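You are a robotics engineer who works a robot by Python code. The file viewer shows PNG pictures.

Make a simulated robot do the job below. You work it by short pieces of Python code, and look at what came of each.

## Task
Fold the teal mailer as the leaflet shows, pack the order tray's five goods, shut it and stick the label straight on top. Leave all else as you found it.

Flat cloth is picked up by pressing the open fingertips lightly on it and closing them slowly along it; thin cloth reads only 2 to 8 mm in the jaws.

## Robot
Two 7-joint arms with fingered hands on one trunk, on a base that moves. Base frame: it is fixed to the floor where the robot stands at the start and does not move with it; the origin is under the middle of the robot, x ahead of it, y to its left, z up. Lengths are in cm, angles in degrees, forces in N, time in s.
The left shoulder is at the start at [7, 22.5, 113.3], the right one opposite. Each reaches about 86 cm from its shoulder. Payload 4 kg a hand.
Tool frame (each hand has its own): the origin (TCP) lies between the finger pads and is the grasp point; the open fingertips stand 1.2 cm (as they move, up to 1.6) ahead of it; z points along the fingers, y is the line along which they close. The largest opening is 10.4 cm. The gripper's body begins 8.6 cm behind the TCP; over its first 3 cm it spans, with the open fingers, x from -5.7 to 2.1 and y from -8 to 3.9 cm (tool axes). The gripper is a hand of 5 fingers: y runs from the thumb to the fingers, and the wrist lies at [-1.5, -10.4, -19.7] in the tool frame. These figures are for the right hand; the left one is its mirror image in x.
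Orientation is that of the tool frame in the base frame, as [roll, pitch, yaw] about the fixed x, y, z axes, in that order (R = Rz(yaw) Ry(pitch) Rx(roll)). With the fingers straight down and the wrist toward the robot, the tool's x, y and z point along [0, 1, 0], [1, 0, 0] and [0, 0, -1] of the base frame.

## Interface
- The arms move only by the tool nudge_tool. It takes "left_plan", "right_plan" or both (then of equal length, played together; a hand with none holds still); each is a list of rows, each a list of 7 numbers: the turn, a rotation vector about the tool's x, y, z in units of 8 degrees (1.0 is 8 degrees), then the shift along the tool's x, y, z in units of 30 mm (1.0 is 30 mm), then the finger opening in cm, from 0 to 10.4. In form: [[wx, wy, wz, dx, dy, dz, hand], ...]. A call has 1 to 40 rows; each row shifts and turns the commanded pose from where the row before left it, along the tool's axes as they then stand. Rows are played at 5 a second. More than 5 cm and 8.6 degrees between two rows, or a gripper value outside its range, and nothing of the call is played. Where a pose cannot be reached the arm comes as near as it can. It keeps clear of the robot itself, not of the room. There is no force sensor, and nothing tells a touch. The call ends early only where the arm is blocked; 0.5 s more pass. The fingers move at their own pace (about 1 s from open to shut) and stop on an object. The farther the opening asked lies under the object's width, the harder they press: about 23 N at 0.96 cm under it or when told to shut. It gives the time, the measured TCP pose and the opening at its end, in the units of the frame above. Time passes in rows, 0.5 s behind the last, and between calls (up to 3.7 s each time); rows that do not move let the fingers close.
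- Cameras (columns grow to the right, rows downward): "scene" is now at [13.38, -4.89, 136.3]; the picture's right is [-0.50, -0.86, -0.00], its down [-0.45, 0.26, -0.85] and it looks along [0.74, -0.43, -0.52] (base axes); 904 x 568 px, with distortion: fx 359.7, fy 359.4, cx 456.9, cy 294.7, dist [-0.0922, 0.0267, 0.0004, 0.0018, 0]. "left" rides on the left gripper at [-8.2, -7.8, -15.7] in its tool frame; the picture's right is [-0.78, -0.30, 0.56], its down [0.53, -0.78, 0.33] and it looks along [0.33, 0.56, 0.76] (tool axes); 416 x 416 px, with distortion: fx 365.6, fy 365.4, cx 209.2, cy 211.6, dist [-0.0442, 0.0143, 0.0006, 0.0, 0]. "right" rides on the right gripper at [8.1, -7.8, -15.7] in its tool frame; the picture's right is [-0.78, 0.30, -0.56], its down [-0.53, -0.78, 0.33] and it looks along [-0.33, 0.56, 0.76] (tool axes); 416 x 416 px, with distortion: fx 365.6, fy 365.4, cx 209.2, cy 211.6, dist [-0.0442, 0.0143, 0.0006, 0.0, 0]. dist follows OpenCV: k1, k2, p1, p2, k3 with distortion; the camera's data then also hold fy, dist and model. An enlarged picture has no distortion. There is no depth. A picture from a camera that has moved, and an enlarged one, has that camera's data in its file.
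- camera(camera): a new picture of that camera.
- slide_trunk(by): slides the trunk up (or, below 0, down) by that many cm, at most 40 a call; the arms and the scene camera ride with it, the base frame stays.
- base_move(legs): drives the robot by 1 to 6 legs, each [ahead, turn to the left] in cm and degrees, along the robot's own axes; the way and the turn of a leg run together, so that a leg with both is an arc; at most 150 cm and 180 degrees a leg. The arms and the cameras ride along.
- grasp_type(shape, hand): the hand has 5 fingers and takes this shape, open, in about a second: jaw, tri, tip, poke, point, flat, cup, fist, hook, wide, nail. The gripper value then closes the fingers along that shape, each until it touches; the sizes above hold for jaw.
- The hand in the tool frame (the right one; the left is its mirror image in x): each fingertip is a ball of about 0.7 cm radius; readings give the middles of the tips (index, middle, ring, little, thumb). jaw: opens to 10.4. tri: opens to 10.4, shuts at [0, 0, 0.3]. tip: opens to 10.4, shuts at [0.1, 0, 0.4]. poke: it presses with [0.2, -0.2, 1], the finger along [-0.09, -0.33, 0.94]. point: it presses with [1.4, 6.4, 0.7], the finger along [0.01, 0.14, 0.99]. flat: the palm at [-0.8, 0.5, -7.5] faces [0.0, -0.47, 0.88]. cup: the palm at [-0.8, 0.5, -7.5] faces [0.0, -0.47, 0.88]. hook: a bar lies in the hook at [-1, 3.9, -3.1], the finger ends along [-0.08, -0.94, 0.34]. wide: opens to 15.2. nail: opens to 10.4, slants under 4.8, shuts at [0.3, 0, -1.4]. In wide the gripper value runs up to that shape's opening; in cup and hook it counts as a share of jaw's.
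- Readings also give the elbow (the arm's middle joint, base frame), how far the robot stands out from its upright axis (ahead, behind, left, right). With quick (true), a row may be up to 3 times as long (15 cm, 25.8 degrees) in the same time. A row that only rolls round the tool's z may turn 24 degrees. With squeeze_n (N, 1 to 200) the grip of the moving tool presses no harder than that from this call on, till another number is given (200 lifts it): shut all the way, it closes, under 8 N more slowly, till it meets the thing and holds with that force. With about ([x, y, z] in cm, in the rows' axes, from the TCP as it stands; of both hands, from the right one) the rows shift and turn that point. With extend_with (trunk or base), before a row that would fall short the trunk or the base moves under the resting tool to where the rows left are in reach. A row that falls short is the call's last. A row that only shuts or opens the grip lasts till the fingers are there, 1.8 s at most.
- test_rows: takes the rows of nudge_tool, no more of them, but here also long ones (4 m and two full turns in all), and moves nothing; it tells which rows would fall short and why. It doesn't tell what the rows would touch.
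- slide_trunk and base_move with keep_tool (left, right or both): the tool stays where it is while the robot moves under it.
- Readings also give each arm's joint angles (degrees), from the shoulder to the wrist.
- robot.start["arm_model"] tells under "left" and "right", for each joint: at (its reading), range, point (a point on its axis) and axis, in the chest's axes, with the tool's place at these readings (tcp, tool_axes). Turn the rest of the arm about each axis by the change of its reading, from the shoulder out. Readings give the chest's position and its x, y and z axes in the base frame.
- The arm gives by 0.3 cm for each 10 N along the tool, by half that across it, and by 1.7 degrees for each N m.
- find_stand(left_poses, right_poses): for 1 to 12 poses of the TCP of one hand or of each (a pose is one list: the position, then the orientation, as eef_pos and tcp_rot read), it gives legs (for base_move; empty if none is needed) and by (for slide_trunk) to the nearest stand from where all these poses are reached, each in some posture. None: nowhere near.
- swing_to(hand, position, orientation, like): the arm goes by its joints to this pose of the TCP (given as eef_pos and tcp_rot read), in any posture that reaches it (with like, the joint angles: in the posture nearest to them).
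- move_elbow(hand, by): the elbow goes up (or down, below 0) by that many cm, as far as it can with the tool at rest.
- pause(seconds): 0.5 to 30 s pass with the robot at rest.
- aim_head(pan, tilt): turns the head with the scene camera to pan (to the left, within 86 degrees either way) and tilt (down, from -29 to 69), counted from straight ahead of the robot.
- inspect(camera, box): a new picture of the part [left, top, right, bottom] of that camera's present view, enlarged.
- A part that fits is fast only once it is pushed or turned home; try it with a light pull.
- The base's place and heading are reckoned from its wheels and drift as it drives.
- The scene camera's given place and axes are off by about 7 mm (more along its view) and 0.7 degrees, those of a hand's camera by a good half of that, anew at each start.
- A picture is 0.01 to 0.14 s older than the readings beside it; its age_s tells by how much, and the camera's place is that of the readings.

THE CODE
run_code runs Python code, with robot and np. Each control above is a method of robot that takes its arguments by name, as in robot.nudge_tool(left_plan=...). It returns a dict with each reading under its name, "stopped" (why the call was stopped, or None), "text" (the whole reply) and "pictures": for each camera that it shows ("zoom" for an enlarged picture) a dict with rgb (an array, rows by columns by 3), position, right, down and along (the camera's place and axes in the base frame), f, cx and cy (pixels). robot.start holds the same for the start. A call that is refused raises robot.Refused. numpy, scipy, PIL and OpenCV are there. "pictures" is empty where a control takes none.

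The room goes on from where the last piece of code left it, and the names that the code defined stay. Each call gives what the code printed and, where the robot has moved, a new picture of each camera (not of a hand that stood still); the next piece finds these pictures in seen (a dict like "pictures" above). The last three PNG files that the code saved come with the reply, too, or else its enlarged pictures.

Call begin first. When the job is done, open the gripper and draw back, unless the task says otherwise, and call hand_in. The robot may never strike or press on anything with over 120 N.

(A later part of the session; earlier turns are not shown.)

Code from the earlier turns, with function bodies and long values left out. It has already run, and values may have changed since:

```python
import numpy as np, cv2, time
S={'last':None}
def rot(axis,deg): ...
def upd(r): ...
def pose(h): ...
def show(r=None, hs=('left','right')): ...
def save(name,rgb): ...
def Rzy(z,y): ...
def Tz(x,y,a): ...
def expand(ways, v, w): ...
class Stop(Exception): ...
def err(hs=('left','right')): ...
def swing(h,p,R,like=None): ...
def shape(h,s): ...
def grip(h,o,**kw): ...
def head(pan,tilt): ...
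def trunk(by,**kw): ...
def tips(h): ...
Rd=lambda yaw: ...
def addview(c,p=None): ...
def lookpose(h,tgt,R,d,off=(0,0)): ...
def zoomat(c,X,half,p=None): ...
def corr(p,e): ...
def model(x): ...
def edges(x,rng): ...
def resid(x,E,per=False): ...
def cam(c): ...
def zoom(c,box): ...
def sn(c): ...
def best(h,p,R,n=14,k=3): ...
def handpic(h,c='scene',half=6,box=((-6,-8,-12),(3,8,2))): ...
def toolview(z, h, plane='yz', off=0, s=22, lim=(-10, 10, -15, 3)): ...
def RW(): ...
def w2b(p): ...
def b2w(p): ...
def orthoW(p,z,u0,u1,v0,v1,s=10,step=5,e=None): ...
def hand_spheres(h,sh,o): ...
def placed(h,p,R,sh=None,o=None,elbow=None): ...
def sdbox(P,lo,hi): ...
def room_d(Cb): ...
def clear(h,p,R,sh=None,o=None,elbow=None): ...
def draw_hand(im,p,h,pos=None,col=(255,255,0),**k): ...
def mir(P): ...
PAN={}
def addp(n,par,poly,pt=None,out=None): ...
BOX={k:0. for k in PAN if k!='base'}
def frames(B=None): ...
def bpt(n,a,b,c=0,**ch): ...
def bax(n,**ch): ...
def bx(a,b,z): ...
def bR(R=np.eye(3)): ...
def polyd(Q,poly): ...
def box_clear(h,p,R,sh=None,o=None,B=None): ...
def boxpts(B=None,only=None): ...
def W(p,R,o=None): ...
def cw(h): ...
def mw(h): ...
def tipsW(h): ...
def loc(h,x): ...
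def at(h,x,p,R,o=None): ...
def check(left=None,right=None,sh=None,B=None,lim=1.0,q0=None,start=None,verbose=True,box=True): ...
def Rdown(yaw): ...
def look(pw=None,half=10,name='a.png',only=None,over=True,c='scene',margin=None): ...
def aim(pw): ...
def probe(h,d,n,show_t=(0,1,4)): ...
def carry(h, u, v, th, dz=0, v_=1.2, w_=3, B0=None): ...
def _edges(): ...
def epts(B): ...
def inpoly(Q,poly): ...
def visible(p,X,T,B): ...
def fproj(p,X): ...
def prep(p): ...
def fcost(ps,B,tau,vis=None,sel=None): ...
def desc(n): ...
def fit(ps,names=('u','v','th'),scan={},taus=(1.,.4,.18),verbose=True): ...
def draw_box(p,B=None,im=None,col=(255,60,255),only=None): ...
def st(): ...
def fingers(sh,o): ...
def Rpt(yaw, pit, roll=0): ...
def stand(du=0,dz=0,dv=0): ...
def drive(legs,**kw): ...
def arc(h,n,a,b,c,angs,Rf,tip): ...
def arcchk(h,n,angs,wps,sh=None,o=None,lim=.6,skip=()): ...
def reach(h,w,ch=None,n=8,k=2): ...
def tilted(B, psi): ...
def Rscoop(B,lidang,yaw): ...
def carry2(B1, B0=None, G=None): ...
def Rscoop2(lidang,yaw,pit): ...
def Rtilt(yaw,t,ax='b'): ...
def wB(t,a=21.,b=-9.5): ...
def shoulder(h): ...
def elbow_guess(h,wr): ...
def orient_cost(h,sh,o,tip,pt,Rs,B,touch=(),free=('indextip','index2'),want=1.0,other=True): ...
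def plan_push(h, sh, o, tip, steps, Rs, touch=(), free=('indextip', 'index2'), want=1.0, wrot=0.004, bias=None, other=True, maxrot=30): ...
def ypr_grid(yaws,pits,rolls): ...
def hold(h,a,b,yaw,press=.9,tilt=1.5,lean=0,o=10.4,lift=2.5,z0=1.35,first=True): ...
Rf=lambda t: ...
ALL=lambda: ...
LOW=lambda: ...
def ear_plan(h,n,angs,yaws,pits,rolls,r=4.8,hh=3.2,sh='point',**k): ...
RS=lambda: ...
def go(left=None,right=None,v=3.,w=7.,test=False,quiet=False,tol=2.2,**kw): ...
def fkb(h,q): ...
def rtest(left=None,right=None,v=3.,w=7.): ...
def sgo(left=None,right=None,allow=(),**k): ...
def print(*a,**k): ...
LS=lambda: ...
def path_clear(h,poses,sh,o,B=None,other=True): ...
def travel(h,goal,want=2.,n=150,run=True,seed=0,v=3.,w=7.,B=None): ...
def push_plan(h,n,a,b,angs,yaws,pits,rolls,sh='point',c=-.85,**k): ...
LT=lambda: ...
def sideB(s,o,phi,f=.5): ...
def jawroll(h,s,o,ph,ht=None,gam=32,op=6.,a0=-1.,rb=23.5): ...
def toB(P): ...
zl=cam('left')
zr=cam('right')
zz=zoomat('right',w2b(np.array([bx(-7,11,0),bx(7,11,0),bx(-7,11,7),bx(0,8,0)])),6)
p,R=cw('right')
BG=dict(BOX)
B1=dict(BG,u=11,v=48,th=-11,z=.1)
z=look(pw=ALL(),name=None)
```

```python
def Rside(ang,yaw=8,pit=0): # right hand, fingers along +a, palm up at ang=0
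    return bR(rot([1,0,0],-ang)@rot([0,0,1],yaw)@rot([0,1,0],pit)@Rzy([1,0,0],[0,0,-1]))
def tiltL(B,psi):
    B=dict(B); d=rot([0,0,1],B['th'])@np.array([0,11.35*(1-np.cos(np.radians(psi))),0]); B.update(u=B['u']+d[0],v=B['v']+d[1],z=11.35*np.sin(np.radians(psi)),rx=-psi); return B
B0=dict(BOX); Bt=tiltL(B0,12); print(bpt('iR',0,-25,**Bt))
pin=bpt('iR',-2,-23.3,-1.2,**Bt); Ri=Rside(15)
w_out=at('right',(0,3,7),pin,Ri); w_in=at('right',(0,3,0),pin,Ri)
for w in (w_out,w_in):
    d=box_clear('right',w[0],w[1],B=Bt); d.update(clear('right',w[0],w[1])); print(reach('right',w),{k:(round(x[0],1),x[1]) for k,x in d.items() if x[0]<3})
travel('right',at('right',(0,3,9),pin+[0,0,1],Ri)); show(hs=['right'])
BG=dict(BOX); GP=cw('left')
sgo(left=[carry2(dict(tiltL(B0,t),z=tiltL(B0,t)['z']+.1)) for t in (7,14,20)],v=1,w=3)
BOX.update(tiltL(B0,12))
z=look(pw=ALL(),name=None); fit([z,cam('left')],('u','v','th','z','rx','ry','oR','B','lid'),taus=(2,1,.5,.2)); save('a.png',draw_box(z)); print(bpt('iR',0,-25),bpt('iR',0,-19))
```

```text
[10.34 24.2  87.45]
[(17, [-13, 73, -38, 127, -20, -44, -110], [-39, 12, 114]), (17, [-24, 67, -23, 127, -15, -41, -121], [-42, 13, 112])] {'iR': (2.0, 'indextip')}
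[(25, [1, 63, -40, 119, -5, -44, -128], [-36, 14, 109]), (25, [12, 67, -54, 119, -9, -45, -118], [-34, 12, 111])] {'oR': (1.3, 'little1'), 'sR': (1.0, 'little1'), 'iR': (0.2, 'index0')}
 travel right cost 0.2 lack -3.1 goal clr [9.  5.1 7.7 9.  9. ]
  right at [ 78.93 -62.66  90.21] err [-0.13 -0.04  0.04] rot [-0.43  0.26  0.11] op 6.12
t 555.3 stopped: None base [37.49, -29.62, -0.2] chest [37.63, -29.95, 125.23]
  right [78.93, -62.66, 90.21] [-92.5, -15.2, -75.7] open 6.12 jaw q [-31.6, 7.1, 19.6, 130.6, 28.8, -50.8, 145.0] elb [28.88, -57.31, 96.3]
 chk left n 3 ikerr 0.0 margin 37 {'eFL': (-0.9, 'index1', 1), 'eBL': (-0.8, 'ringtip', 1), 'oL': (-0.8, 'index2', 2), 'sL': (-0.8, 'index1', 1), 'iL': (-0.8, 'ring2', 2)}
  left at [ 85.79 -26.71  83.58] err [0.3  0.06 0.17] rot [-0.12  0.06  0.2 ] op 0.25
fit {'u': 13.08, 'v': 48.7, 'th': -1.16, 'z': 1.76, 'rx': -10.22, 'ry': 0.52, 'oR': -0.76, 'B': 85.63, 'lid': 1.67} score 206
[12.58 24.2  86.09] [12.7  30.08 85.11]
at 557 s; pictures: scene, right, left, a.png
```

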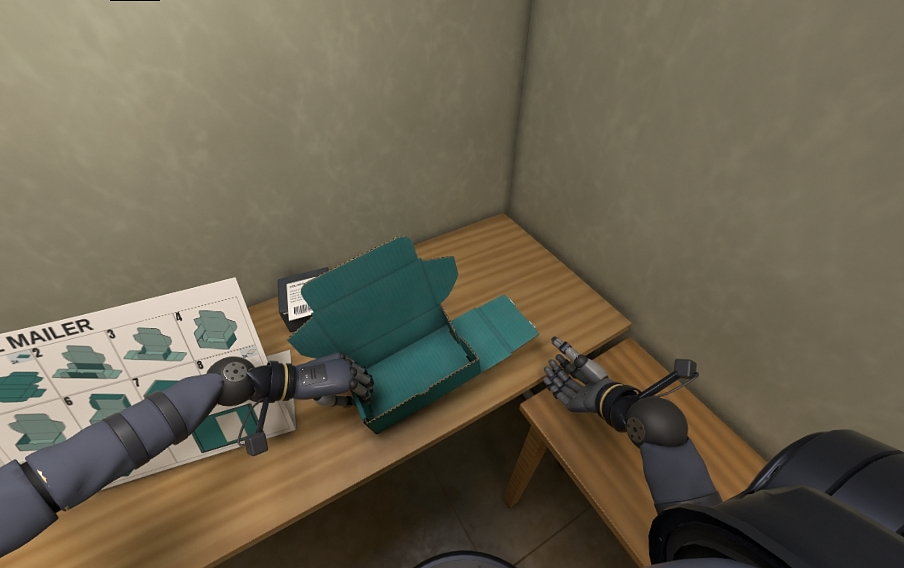

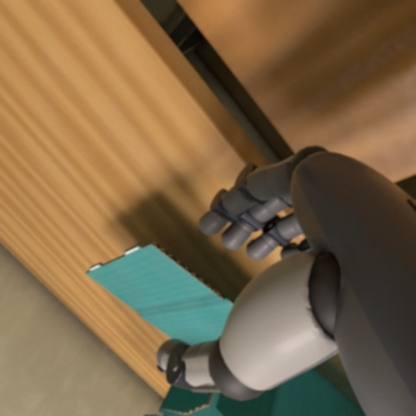

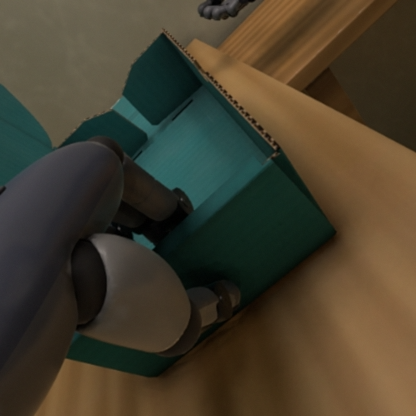

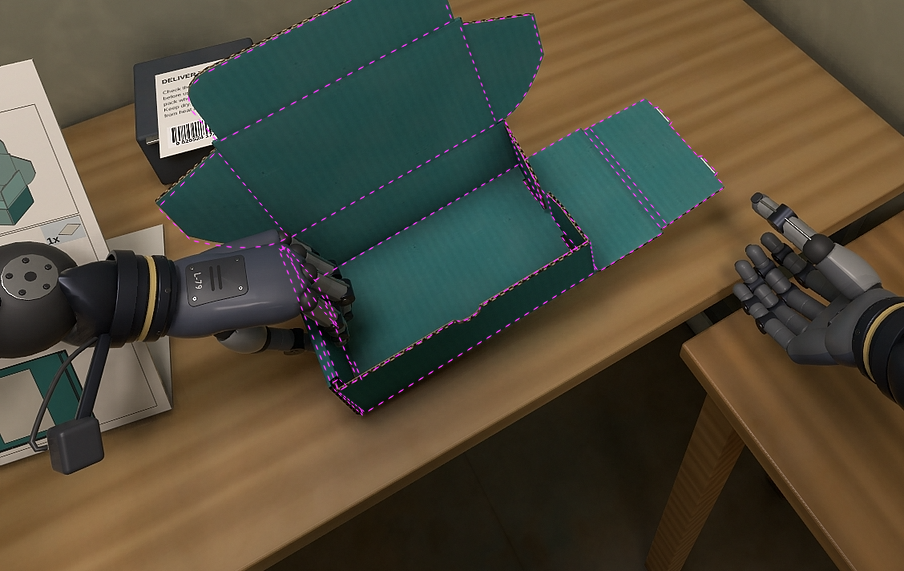

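```python
pin=bpt('iR',-1.8,-23.3,-1.3); Ri=Rside(12,pit=-3)
wp=[at('right',(0,3,7),pin,Ri),at('right',(0,3,0),pin,Ri)]
sgo(right=wp,v=1.2)
# set the box down again, the right fingers rise to meet the panel
Bt=dict(BOX); sgo(left=[carry2(dict(tiltL(B0,t),z=tiltL(B0,t)['z']+.0)) for t in (14,9)],right=[at('right',(0,3,0),pin+[0,0,.5],Ri),at('right',(0,3,0),pin+[0,0,1.0],Ri)],v=1,w=3,verbose=False)
grip('left',4,squeeze_n=200); p,R=cw('left'); go(left=W(p-R[:,2]*7.5,R),v=1.5)
z=look(pw=ALL(),name=None); fit([z,cam('left'),cam('right')],('u','v','th','z','rx','ry','oR','B','lid'),taus=(1,.5,.2)); save('a.png',draw_box(z))
```

```text
chk right n 7 ikerr 0.0 margin 18 {'table': (1.3, 'middle1', 2), 'iR': (0.6, 'index0', 6)}
  right at [ 89.86 -60.67  87.75] err [-0.1  -0.29  0.26] rot [-0.14  0.06 -0.54] op 6.12
  left at [ 85.82 -27.28  83.52] err [0.27 0.11 0.17] rot [0.04 0.03 0.32] op 0.22
  right at [ 89.91 -60.65  88.62] err [-0.05 -0.27  0.13] rot [-0.33  0.01 -0.54] op 6.12
left open 3.8 tips [[-0.6, 2.75, 0.33], [1.14, 2.71, 0.4], [2.75, 2.71, 0.01], [4.17, 2.85, -1.12], [-0.01, -2.84, 0.34]]
  left at [ 85.51 -26.25  90.87] err [ 0.08 -0.02  0.11] rot [0.04 0.03 0.32] op 3.81
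fit {'u': 12.08, 'v': 48.47, 'th': -5.95, 'z': 1.84, 'rx': -8.77, 'ry': 4.78, 'oR': 2.6, 'B': 87.9, 'lid': -1.72} score 214
at 564 s; pictures: scene, right, left, a.png
```

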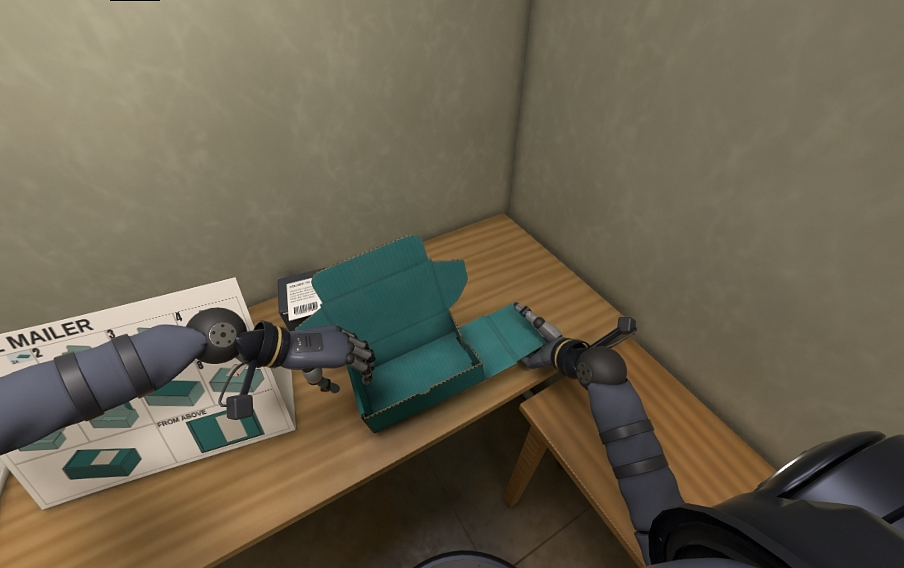

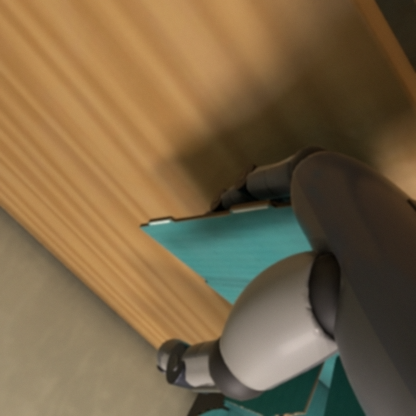

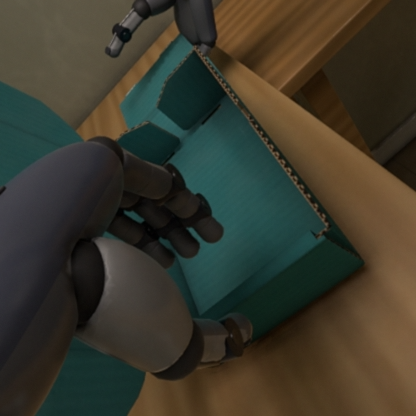

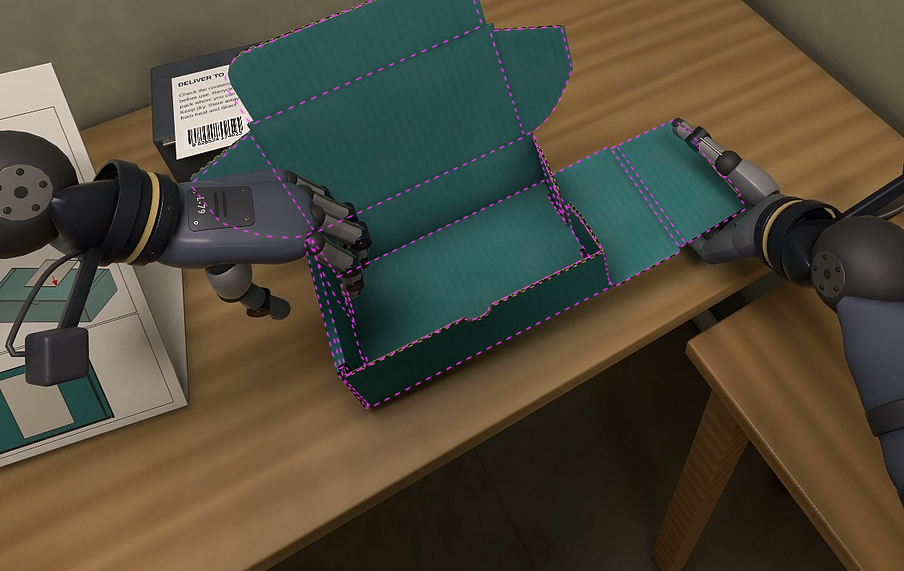

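```python
Bt=dict(BOX); BOX.update(u=11.9,v=48.2,th=-5)
RLh=bR(rot([0,1,0],-2)@Rdown(-90))@rot([1,0,0],-1.5)
wp=[at('left',(0,0,0),bx(-1,5,12),RLh,6),at('left',(0,0,0),bx(-.8,3.8,5),RLh,6)]
BOX.update(Bt); sgo(left=wp,v=2); BOX.update(u=11.9,v=48.2,th=-5)
go(left=at('left',(0,0,0),bx(-.8,3.8,.5),RLh),v=.6)
BOX.update(z=0,rx=0,ry=0,oR=25)
z=look(pw=ALL(),name=None); fit([z,cam('left'),cam('right')],('u','v','th','oR','sR','iR','B','lid','F'),scan={'oR':(5,50,1)},taus=(1,.5,.2)); save('a.png',draw_box(z)); print(toB(tipsW('left'))); print(toB(tipsW('right')))
```

```text
chk left n 8 ikerr 0.0 margin 31 {}
  left at [ 86.36 -34.76  84.91] err [ 0.2   0.13 -0.09] rot [0.1  0.01 0.4 ] op 5.95
  left at [ 86.46 -34.97  81.46] err [ 0.3  -0.08  0.96] rot [ 0.53 -0.25  0.42] op 6.05
fit {'u': 12.23, 'v': 48.45, 'th': -5.02, 'oR': 34.71, 'sR': 0.46, 'iR': 0.76, 'B': 87.05, 'lid': 0.63, 'F': 85.5} score 243
[[-1.34 -0.3   1.14]
 [ 0.26 -0.28  1.22]
 [ 1.89 -0.25  1.69]
 [ 3.31 -0.48  2.86]
 [-0.75  7.21  1.11]]
[[  0.95 -23.75   5.07]
 [  0.61 -22.15   4.8 ]
 [ -0.12 -20.68   4.28]
 [ -1.52 -19.49   3.89]
 [  0.26 -21.65  12.33]]
at 568 s; pictures: scene, left, a.png
```

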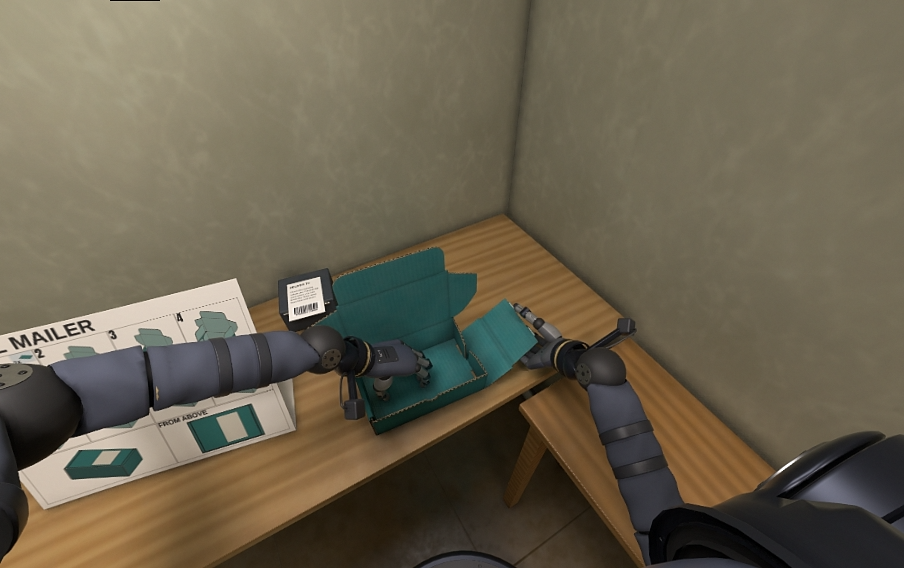

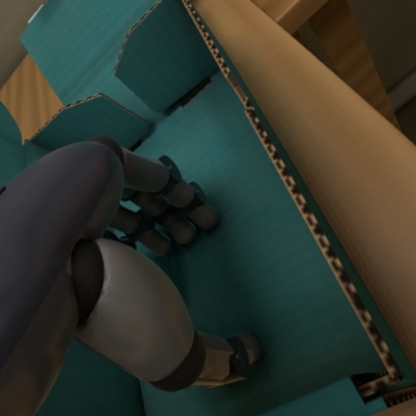

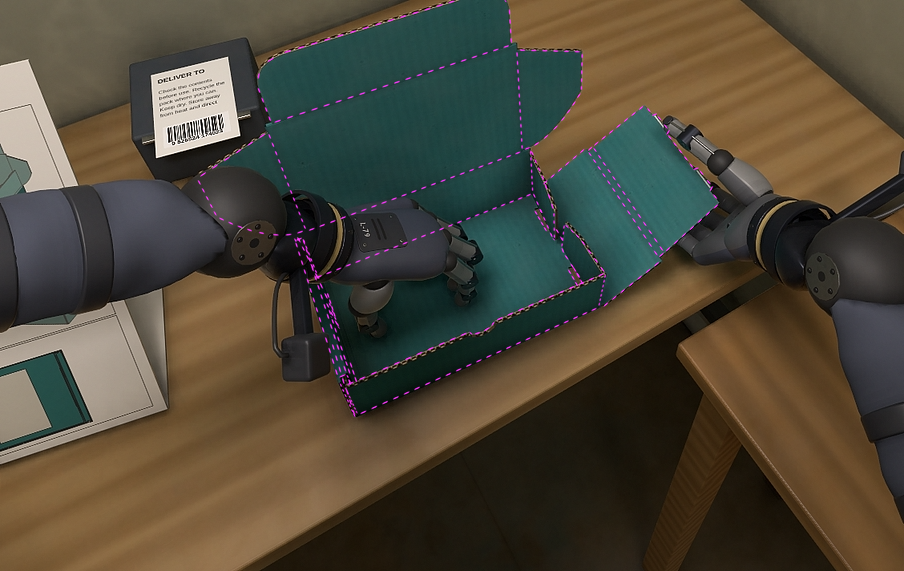

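```python
def wSR(t,a=-2.5,b=-24.2):
    return at('right',(0,3,0),bpt('iR',a,b,-.1,oR=t),Rside(t-5,yaw=4,pit=-12))
angs=[34,45,56,67,78]
wp=[wSR(t) for t in angs]; arcchk('right','oR',angs,wp,lim=1.2)
sgo(right=wp,v=.8,w=3,verbose=False)
RT=lambda: [bx(-10,2,0),bx(-10,-24,0),bx(7,0,14),bx(7,-24,8),bx(0,-12,15)]
z=look(pw=RT(),name=None); fit([z,cam('left'),cam('right')],('u','v','th','oR','sR','iR'),scan={'oR':(50,100,1)},taus=(.5,.2))
go(right=[wSR(t) for t in (67,55,45)],v=1.2,w=4)
z=look(pw=RT(),name=None); fit([z,cam('left'),cam('right')],('u','v','th','oR','sR','iR'),scan={'oR':(20,100,1)},taus=(.5,.2)); save('a.png',draw_box(z)); show()
print({k:(round(x[0],1),x[1]) for k,x in box_clear('right',*pose('right')).items() if x[0]<2})
```

```text
34 {'oR': (0.9, 'little1'), 'sR': (0.4, 'littletip'), 'iR': (-0.3, 'ringtip')}
   45 {'oR': (0.9, 'little1'), 'sR': (0.4, 'littletip'), 'iR': (-0.3, 'ringtip')}
   56 {'oR': (0.9, 'little1'), 'sR': (0.4, 'littletip'), 'iR': (-0.3, 'ringtip')}
   67 {'oR': (0.9, 'little1'), 'sR': (0.4, 'littletip'), 'iR': (-0.3, 'ringtip')}
   78 {'oR': (0.9, 'little1'), 'sR': (0.4, 'littletip'), 'iR': (-0.3, 'ringtip')}
  right at [ 85.27 -50.04  93.6 ] err [-0.22 -0.32  0.14] rot [-0.18  0.05  0.04] op 6.11
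fit {'u': 12.12, 'v': 48.45, 'th': -4.93, 'oR': 78.97, 'sR': 0.64, 'iR': 0.81} score 192
  right at [ 85.94 -57.31  91.63] err [-0.13 -0.31  0.22] rot [-0.39 -0.19 -0.49] op 6.11
fit {'u': 12.11, 'v': 48.44, 'th': -4.94, 'oR': 47.97, 'sR': 0.62, 'iR': 0.8} score 227
t 576.9 stopped: None base [37.49, -29.62, -0.2] chest [37.6, -29.86, 125.19]
  left [86.48, -34.92, 81.48] [179.1, -2.3, 5.7] open 6.15 jaw q [77.5, 16.7, -116.5, 82.2, 97.2, -22.4, -27.2] elb [75.99, 0.36, 117.62]
  right [85.94, -57.31, 91.63] [-81.2, -40.3, -80.1] open 6.11 jaw q [-23.5, 10.6, -1.5, 120.6, -19.3, -31.6, 166.7] elb [33.64, -58.49, 94.87]
{'oR': (1.5, 'little1'), 'sR': (1.0, 'littletip'), 'iR': (0.3, 'ringtip')}
at 577 s; pictures: scene, right, a.png
```

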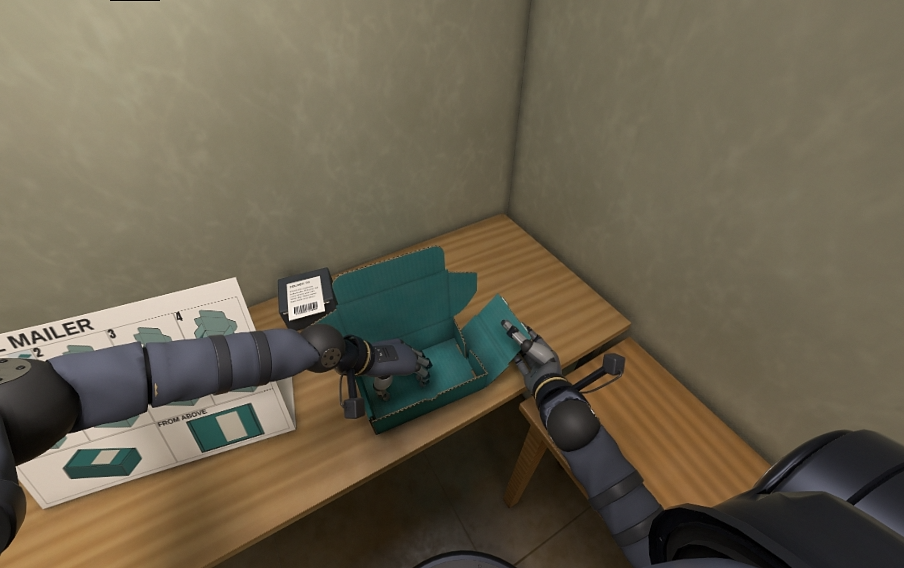

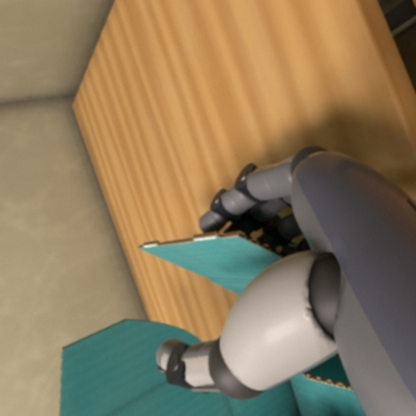

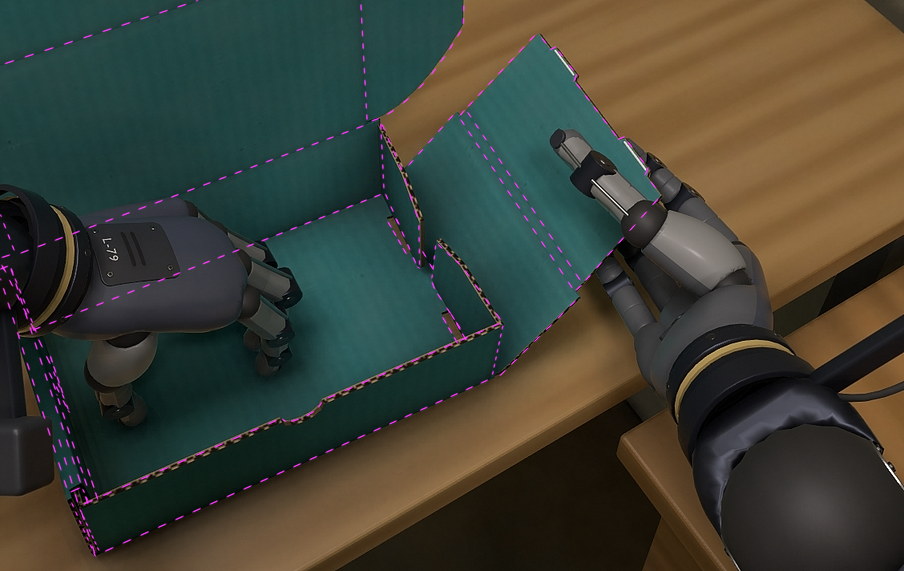

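```python
angs=[56,70,82,90]
wp=[wSR(t) for t in angs]; arcchk('right','oR',angs[2:],wp[2:],lim=1.2)
sgo(right=wp,v=.9,w=3.5)
z=look(pw=RT(),name=None); fit([z,cam('left'),cam('right')],('u','v','th','oR','sR','iR'),scan={'oR':(50,100,1)},taus=(.5,.2))
w=wSR(52); pw,Rw=b2w(w[0]),RW().T@w[1]
go(right=[wSR(t) for t in (78,65,52)]+[W(pw+bR()@np.array([-8,0,0]),Rw)],v=1.2,w=4)
z=look(pw=RT(),name=None); fit([z,cam('left'),cam('right')],('u','v','th','oR','sR','iR','F','B','lid','eFR','eBR'),scan={'oR':(20,100,1)},taus=(.5,.2)); save('a.png',draw_box(z)); show()
```

```text
82 {'oR': (0.9, 'little1'), 'sR': (0.4, 'littletip'), 'iR': (-0.3, 'ringtip')}
   90 {'F': (1.1, 'little1'), 'oR': (0.9, 'little1'), 'sR': (0.4, 'littletip'), 'iR': (-0.3, 'ringtip')}
 chk right n 7 ikerr 0.0 margin 4 {'oR': (0.8, 'little1', 1), 'sR': (0.2, 'little1', 1), 'iR': (-0.8, 'middle2', 1)}
  right at [ 85.03 -47.22  93.32] err [-0.11 -0.25  0.18] rot [-0.49 -0.21 -0.23] op 6.11
fit {'u': 12.14, 'v': 48.39, 'th': -4.75, 'oR': 91.08, 'sR': 1.09, 'iR': 1.45} score 201
  right at [ 78.06 -56.83  92.58] err [ 0.   -0.52  0.32] rot [-0.26  0.03 -0.2 ] op 6.11
fit {'u': 12.09, 'v': 48.44, 'th': -4.77, 'oR': 55.69, 'sR': 0.96, 'iR': 1.33, 'F': 85.61, 'B': 86.98, 'lid': 0.6, 'eFR': 94.73, 'eBR': 96.27} score 241
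t 584.6 stopped: None base [37.49, -29.62, -0.2] chest [37.59, -29.87, 125.16]
  left [86.53, -34.89, 81.61] [179.1, -2.3, 5.7] open 6.11 jaw q [77.5, 16.7, -116.5, 82.2, 97.2, -22.4, -27.2] elb [76.01, 0.07, 117.23]
  right [78.06, -56.83, 92.58] [-82.4, -47.1, -78.8] open 6.11 jaw q [-39.1, 4.5, 1.3, 129.6, -27.1, -23.7, 162.5] elb [25.44, -54.87, 98.48]
at 585 s; pictures: scene, right, a.png
```

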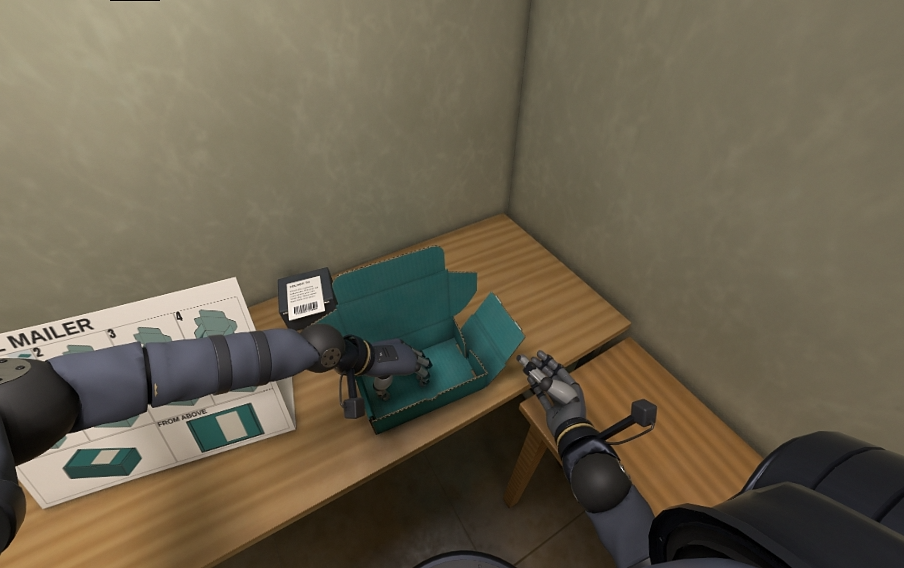

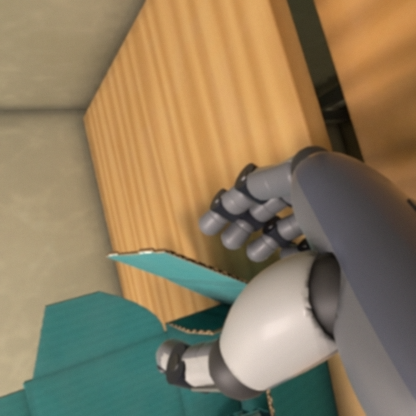

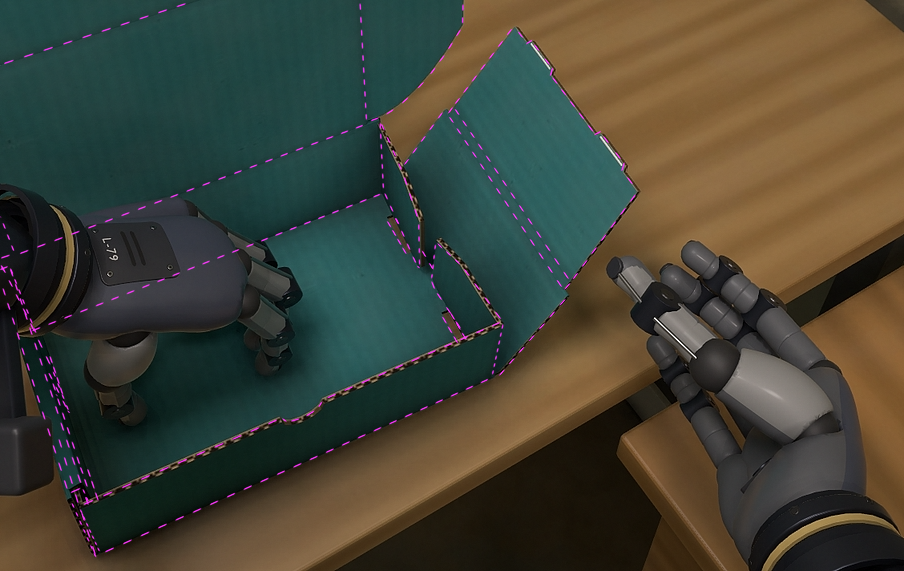

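```python
SEQ=[(48,2,None,40,3,-1,24.3),(56,2,None,40,3,-1,24.3),(68,3,None,38,3.5,-1,24.1),(80,4,None,35,4.5,-1,23.9),(90.5,6,None,33,5.5,-1,23.7),(90.5,22,None),(90.5,38,None),(90.5,56,None),(90.5,73,None),(90.5,90,5.0),(90.5,110,4.5),(90.5,128,4.0),(90.5,145,3.5),(90.5,160,3.2),(90.5,172,3.1),(90.5,180,3.1)]
WJ=[jawroll('right','R',*q) for q in SEQ]
for q,(w,B) in list(zip(SEQ,WJ))[:6]:
    d=box_clear('right',w[0],w[1],o=w[2],B=B); d.update(clear('right',w[0],w[1],o=w[2])); print(q,{k:(round(v[0],1),v[1]) for k,v in d.items() if v[0]<(.7 if k in PAN else 5)})
grip('right',3)
travel('right',WJ[0][0],want=1.5); show(hs=['right'])
check(right=[w for w,B in WJ],box=False); rtest(right=[w for w,B in WJ])
```

```text
(48, 2, None, 40, 3, -1, 24.3) {'iR': (-0.7, 'middle2'), 'rightwall': (1.9, 'wrist')}
(56, 2, None, 40, 3, -1, 24.3) {'iR': (-0.6, 'middle2'), 'rightwall': (3.2, 'wrist')}
(68, 3, None, 38, 3.5, -1, 24.1) {'iR': (-0.3, 'middle2')}
(80, 4, None, 35, 4.5, -1, 23.9) {'iR': (-0.0, 'middle2')}
(90.5, 6, None, 33, 5.5, -1, 23.7) {'iR': (0.0, 'middletip')}
(90.5, 22, None) {'iR': (0.0, 'middletip')}
right open 2.89 tips [[0.69, 2.21, 0.43], [-1.09, 2.12, 0.35], [-2.77, 2.31, -0.04], [-4.18, 2.47, -1.24], [-0.03, -2.18, 0.33]]
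 travel right cost 35.2 lack 1.1 goal clr [1.  5.6 0.1 9.  9. ]
Traceback (most recent call last):
  File "code100", line 7, in <module>
    travel('right',WJ[0][0],want=1.5); show(hs=['right'])
    ~~~~~~^^^^^^^^^^^^^^^^^^^^^^^^^^^
  File "code78", line 44, in travel
    if best[0][1]>.8: raise Stop('no clear way')
                      ^^^^^^^^^^^^^^^^^^^^^^^^^^
Stop: no clear way
at 586 s; pictures: scene, right
```

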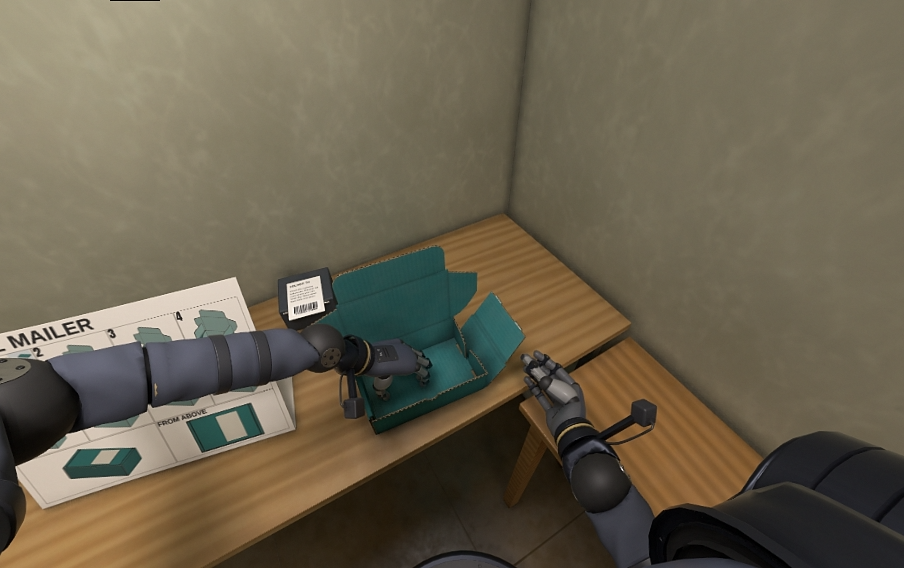

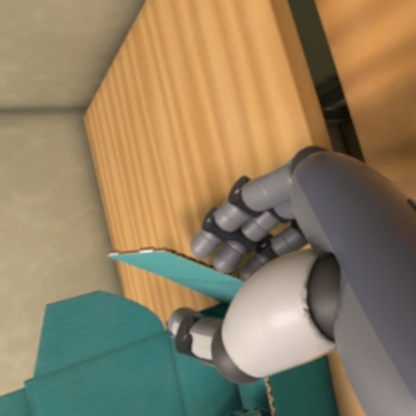

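```python
def yawed(h,w,yaw,dn=0):
    p,R=b2w(w[0]),RW().T@w[1]; tip=loc(h,(.6,w[2]/2+.7,.35)); return at(h,(.6,w[2]/2+.7,.35),p+R@tip,rot([0,0,1],yaw)@R,w[2])
WJ2=[(yawed('right',w,y),B) for (w,B),y in zip(WJ,[-40,-40,-30,-18,-6]+[0]*20)]
WJ2[0]=(yawed('right',jawroll('right','R',44,2,None,42,3,-1,24.3)[0],-40),WJ2[0][1])
for q,(w,B) in list(zip(SEQ,WJ2))[:6]:
    d=box_clear('right',w[0],w[1],o=w[2],B=B); d.update(clear('right',w[0],w[1],o=w[2])); print(q,{k:(round(v[0],1),v[1]) for k,v in d.items() if v[0]<(.7 if k in PAN else 5)})
travel('right',WJ2[0][0],want=1.5); show(hs=['right'])
check(right=[w for w,B in WJ2],box=False); print(rtest(right=[w for w,B in WJ2]))
```

```text
(48, 2, None, 40, 3, -1, 24.3) {'iR': (0.6, 'index1'), 'table': (4.9, 'thumbtip')}
(56, 2, None, 40, 3, -1, 24.3) {'iR': (-0.1, 'index1')}
(68, 3, None, 38, 3.5, -1, 24.1) {'iR': (0.1, 'indextip')}
(80, 4, None, 35, 4.5, -1, 23.9) {'iR': (0.1, 'indextip')}
(90.5, 6, None, 33, 5.5, -1, 23.7) {'iR': (0.1, 'indextip')}
(90.5, 22, None) {'iR': (0.0, 'middletip')}
 travel right cost 0.7 lack -0.6 goal clr [2.5 4.9 4.5 9.  9. ]
  right at [ 87.1  -61.62  87.63] err [-0.18 -0.31  0.29] rot [-0.25 -0.19  0.17] op 2.95
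t 591.8 stopped: None base [37.49, -29.62, -0.2] chest [37.56, -29.95, 125.26]
  right [87.1, -61.62, 87.63] [138.1, 0.3, 145.6] open 2.95 jaw q [0.0, 41.7, 0.6, 80.0, -56.6, 62.1, 87.4] elb [46.26, -74.35, 100.7]
 chk right n 22 ikerr 0.0 margin 25 {}
True
at 592 s; pictures: scene, right
```

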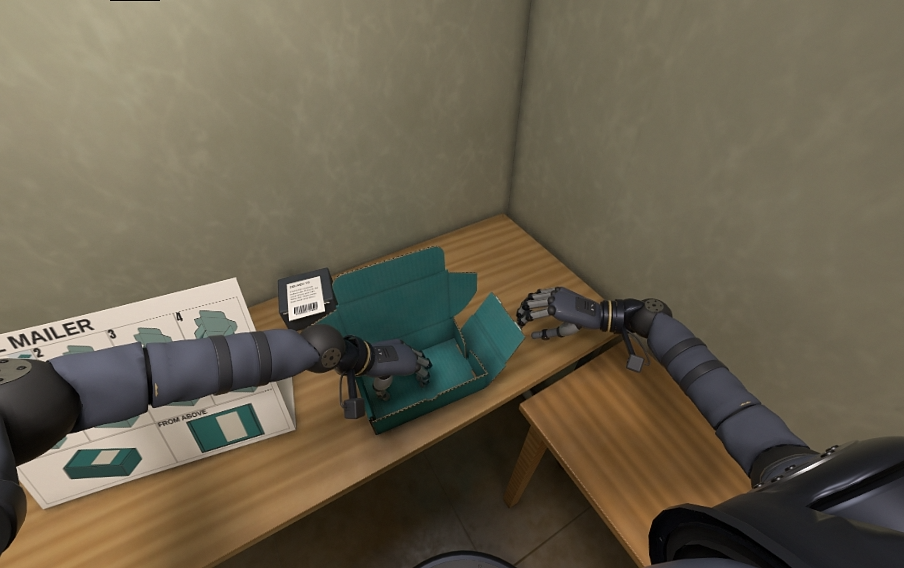

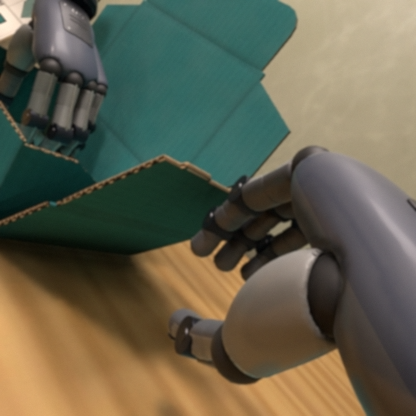

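```python
go(right=[w for w,B in WJ2[1:8]],v=.7,w=3)
z=look(pw=RT(),name=None); BOX.update(oR=90,sR=28,iR=28); fit([z,cam('left'),cam('right')],('u','v','th','F','B','lid','oR','sR','iR'),scan={'iR':(0,70,2)},taus=(1,.5,.2))
if abs(BOX['sR']+BOX['iR']-56)<12:
    WJ=[jawroll('right','R',*q) for q in SEQ]
    go(right=[w for w,B in WJ[8:11]],v=.6,w=3)
    z=look(pw=RT(),name=None); BOX.update(oR=90,sR=55,iR=55); fit([z,cam('left'),cam('right')],('u','v','th','F','B','lid','oR','sR','iR'),scan={'iR':(20,90,2)},taus=(1,.5,.2))
save('a.png',z['rgb']); show(); print(toB(tipsW('right')))
```

```text
right at [ 87.41 -49.76  89.47] err [-0.09 -0.3   0.31] rot [-0.29 -0.13 -0.03] op 5.94
fit {'u': 12.16, 'v': 48.43, 'th': -4.93, 'F': 85.9, 'B': 86.86, 'lid': 0.28, 'oR': 90.26, 'sR': 27.86, 'iR': 25.67} score 224
  right at [ 87.31 -48.04  86.14] err [-0.07 -0.39  0.19] rot [-0.09 -0.41  0.03] op 5.01
fit {'u': 12.19, 'v': 48.32, 'th': -4.9, 'F': 85.04, 'B': 86.23, 'lid': 0.15, 'oR': 92.3, 'sR': 56.4, 'iR': 49.78} score 172
t 600.0 stopped: None base [37.49, -29.62, -0.2] chest [37.42, -29.89, 125.12]
  left [86.53, -34.87, 81.59] [179.1, -2.3, 5.7] open 6.01 jaw q [77.5, 16.7, -116.5, 82.2, 97.2, -22.4, -27.2] elb [75.91, 0.07, 117.09]
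  right [87.31, -48.04, 86.14] [160.8, 0.4, -174.7] open 5.01 jaw q [31.4, 36.2, -32.4, 75.8, -79.3, 81.1, 95.4] elb [59.93, -70.99, 102.75]
[[ -1.75  -6.4    6.85]
 [ -0.01  -6.45   6.97]
 [  1.58  -6.51   7.15]
 [  3.01  -6.8    8.39]
 [ -1.08 -12.53   4.76]]
at 600 s; pictures: scene, right, a.png
```

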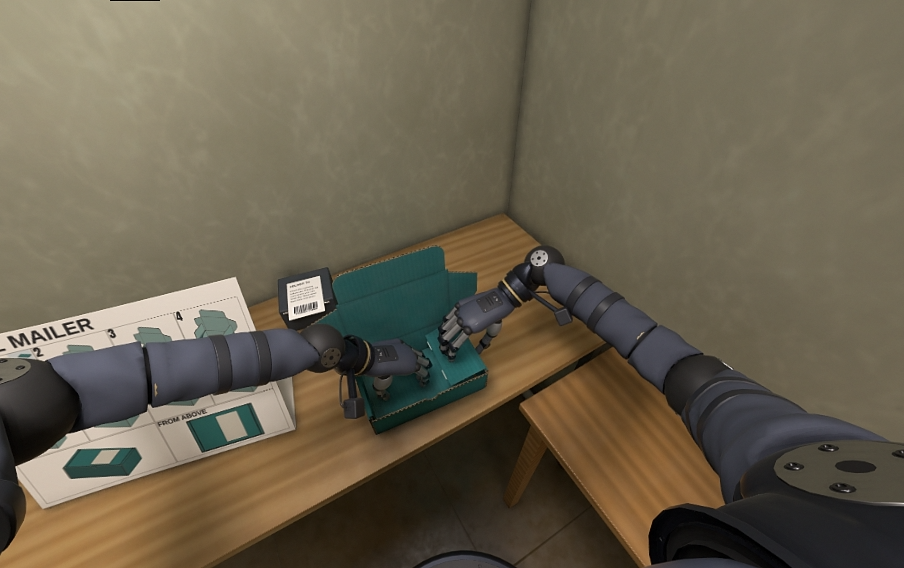

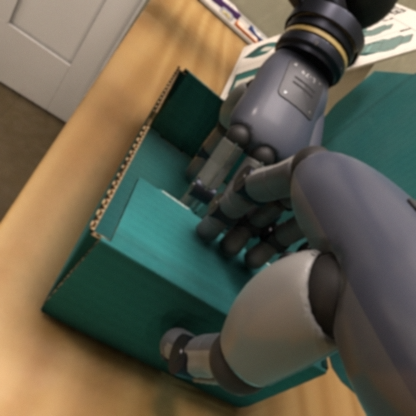

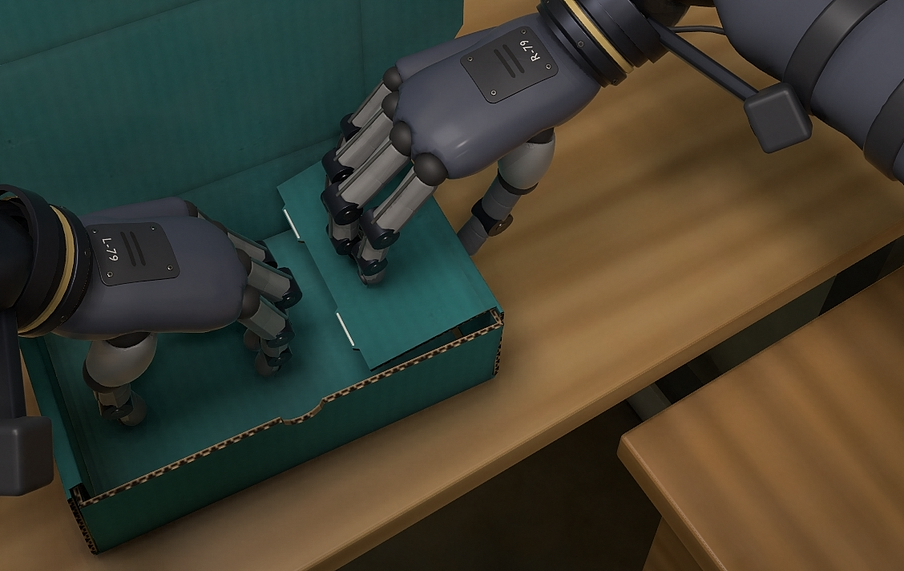

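```python
BOX.update(oR=90)
SEQ2=[(90.5,128,4.0,0,0,-1,23.5),(90.5,145,3.5,0,0,-1,23.45),(90.5,160,3.2,0,0,-1,23.2),(90.5,172,3.2,0,0,-1,22.95),(90.5,180,3.2,0,0,-1,22.85)]
WJ=[jawroll('right','R',*q) for q in SEQ2]
go(right=[w for w,B in WJ],v=.45,w=2.2); print(toB(tipsW('right')))
grip('right',0,squeeze_n=40); upd(robot.pause(seconds=1)); print(S['last']['right_opening']); print(toB(tipsW('right'))); err()
zz=zoomat('left',w2b(np.array([bx(-7,-11,0),bx(7,-11,0),bx(-7,-11,7),bx(0,-8,0)])),6); save('b.png',zz['rgb'])
z=look(pw=[bx(-7,-12,0),bx(7,-12,7),bx(-7,-2,0),bx(7,-2,7)],name='a.png',over=False)
```

```text
right at [ 87.49 -49.46  84.01] err [-0.1  -0.01  0.5 ] rot [ 0.04 -0.1   0.3 ] op 2.53
[[ -1.76  -8.89   3.42]
 [ -0.03  -8.87   3.37]
 [  1.62  -8.9    3.86]
 [  3.09  -9.1    5.06]
 [ -1.19 -12.29   3.99]]
right open 2.53 tips [[0.66, 2.13, 0.39], [-1.07, 2.15, 0.44], [-2.8, 2.11, -0.02], [-4.2, 1.74, -1.21], [0.1, -1.31, 0.14]]
2.53
[[ -1.76  -8.8    3.44]
 [ -0.04  -8.89   3.38]
 [  1.69  -8.88   3.85]
 [  3.09  -9.12   5.08]
 [ -1.19 -12.31   4.  ]]
  left at [ 86.48 -34.85  81.44] err [0.32 0.04 0.94] rot [ 0.53 -0.25  0.52] op 6.0
  right at [ 87.49 -49.48  84.02] err [-0.1  -0.03  0.51] rot [ 0.05 -0.2   0.3 ] op 2.53
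at 604 s; pictures: scene, right, b.png, a.png
```

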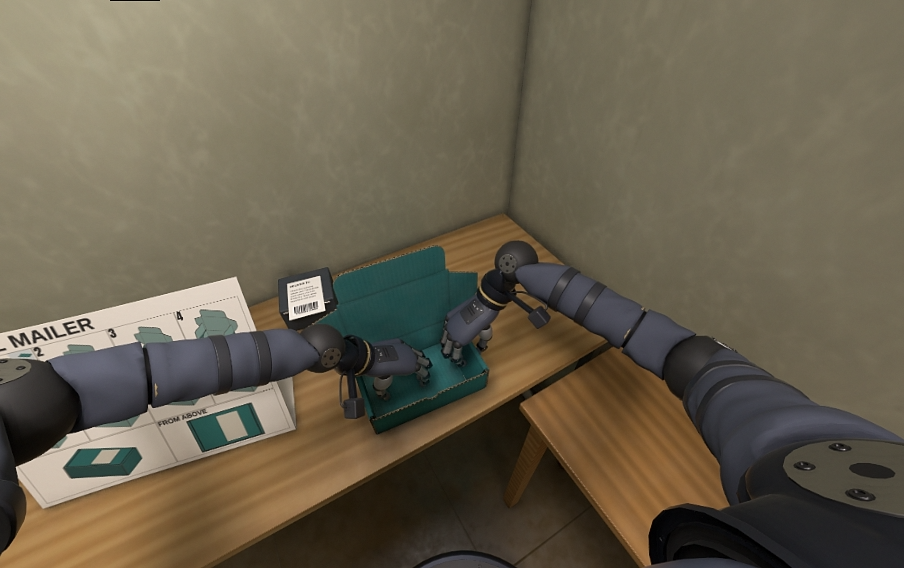

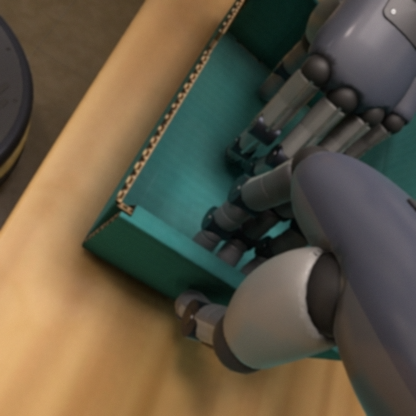

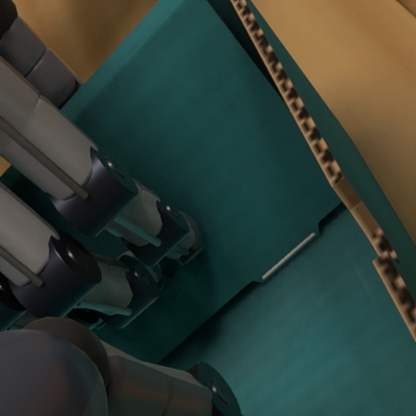

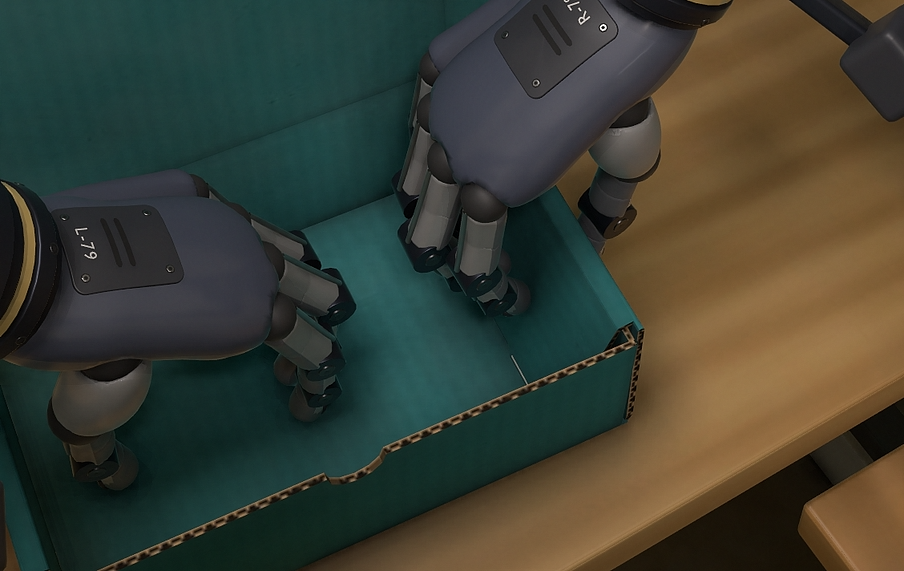

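```python
for i in range(3):
    p,R=cw('right'); go(right=W(p+[0,0,.35],R),v=.3); print(toB(tipsW('right'))[[0,1,4]].ravel())
    if S['last']['right_opening']<1.1: break
zz=zoomat('left',w2b(np.array([bx(-7,-11,0),bx(7,-11,0),bx(-7,-11,7),bx(0,-8,0)])),6); save('b.png',zz['rgb'])
z=look(pw=[bx(-7,-12,0),bx(7,-12,7),bx(-7,-2,0),bx(7,-2,7)],name='a.png',over=False)
```

```text
right at [ 87.42 -49.51  84.05] err [-0.17 -0.06  0.19] rot [0.02 0.1  0.2 ] op 2.5
[ -1.83  -8.82   3.47  -0.11  -8.91   3.41  -1.27 -12.33   4.03]
  right at [ 87.4  -49.49  84.24] err [-0.19 -0.04  0.03] rot [-0.08  0.09 -0.  ] op 2.53
[ -1.76  -8.97   3.58  -0.12  -8.9    3.59  -1.28 -12.2    4.26]
  right at [ 87.4  -49.6   84.42] err [-0.19 -0.15 -0.14] rot [-0.09  0.19  0.1 ] op 2.07
[ -1.77  -9.08   3.76  -0.07  -9.07   3.74  -1.32 -12.11   4.38]
at 607 s; pictures: scene, right, b.png, a.png
```

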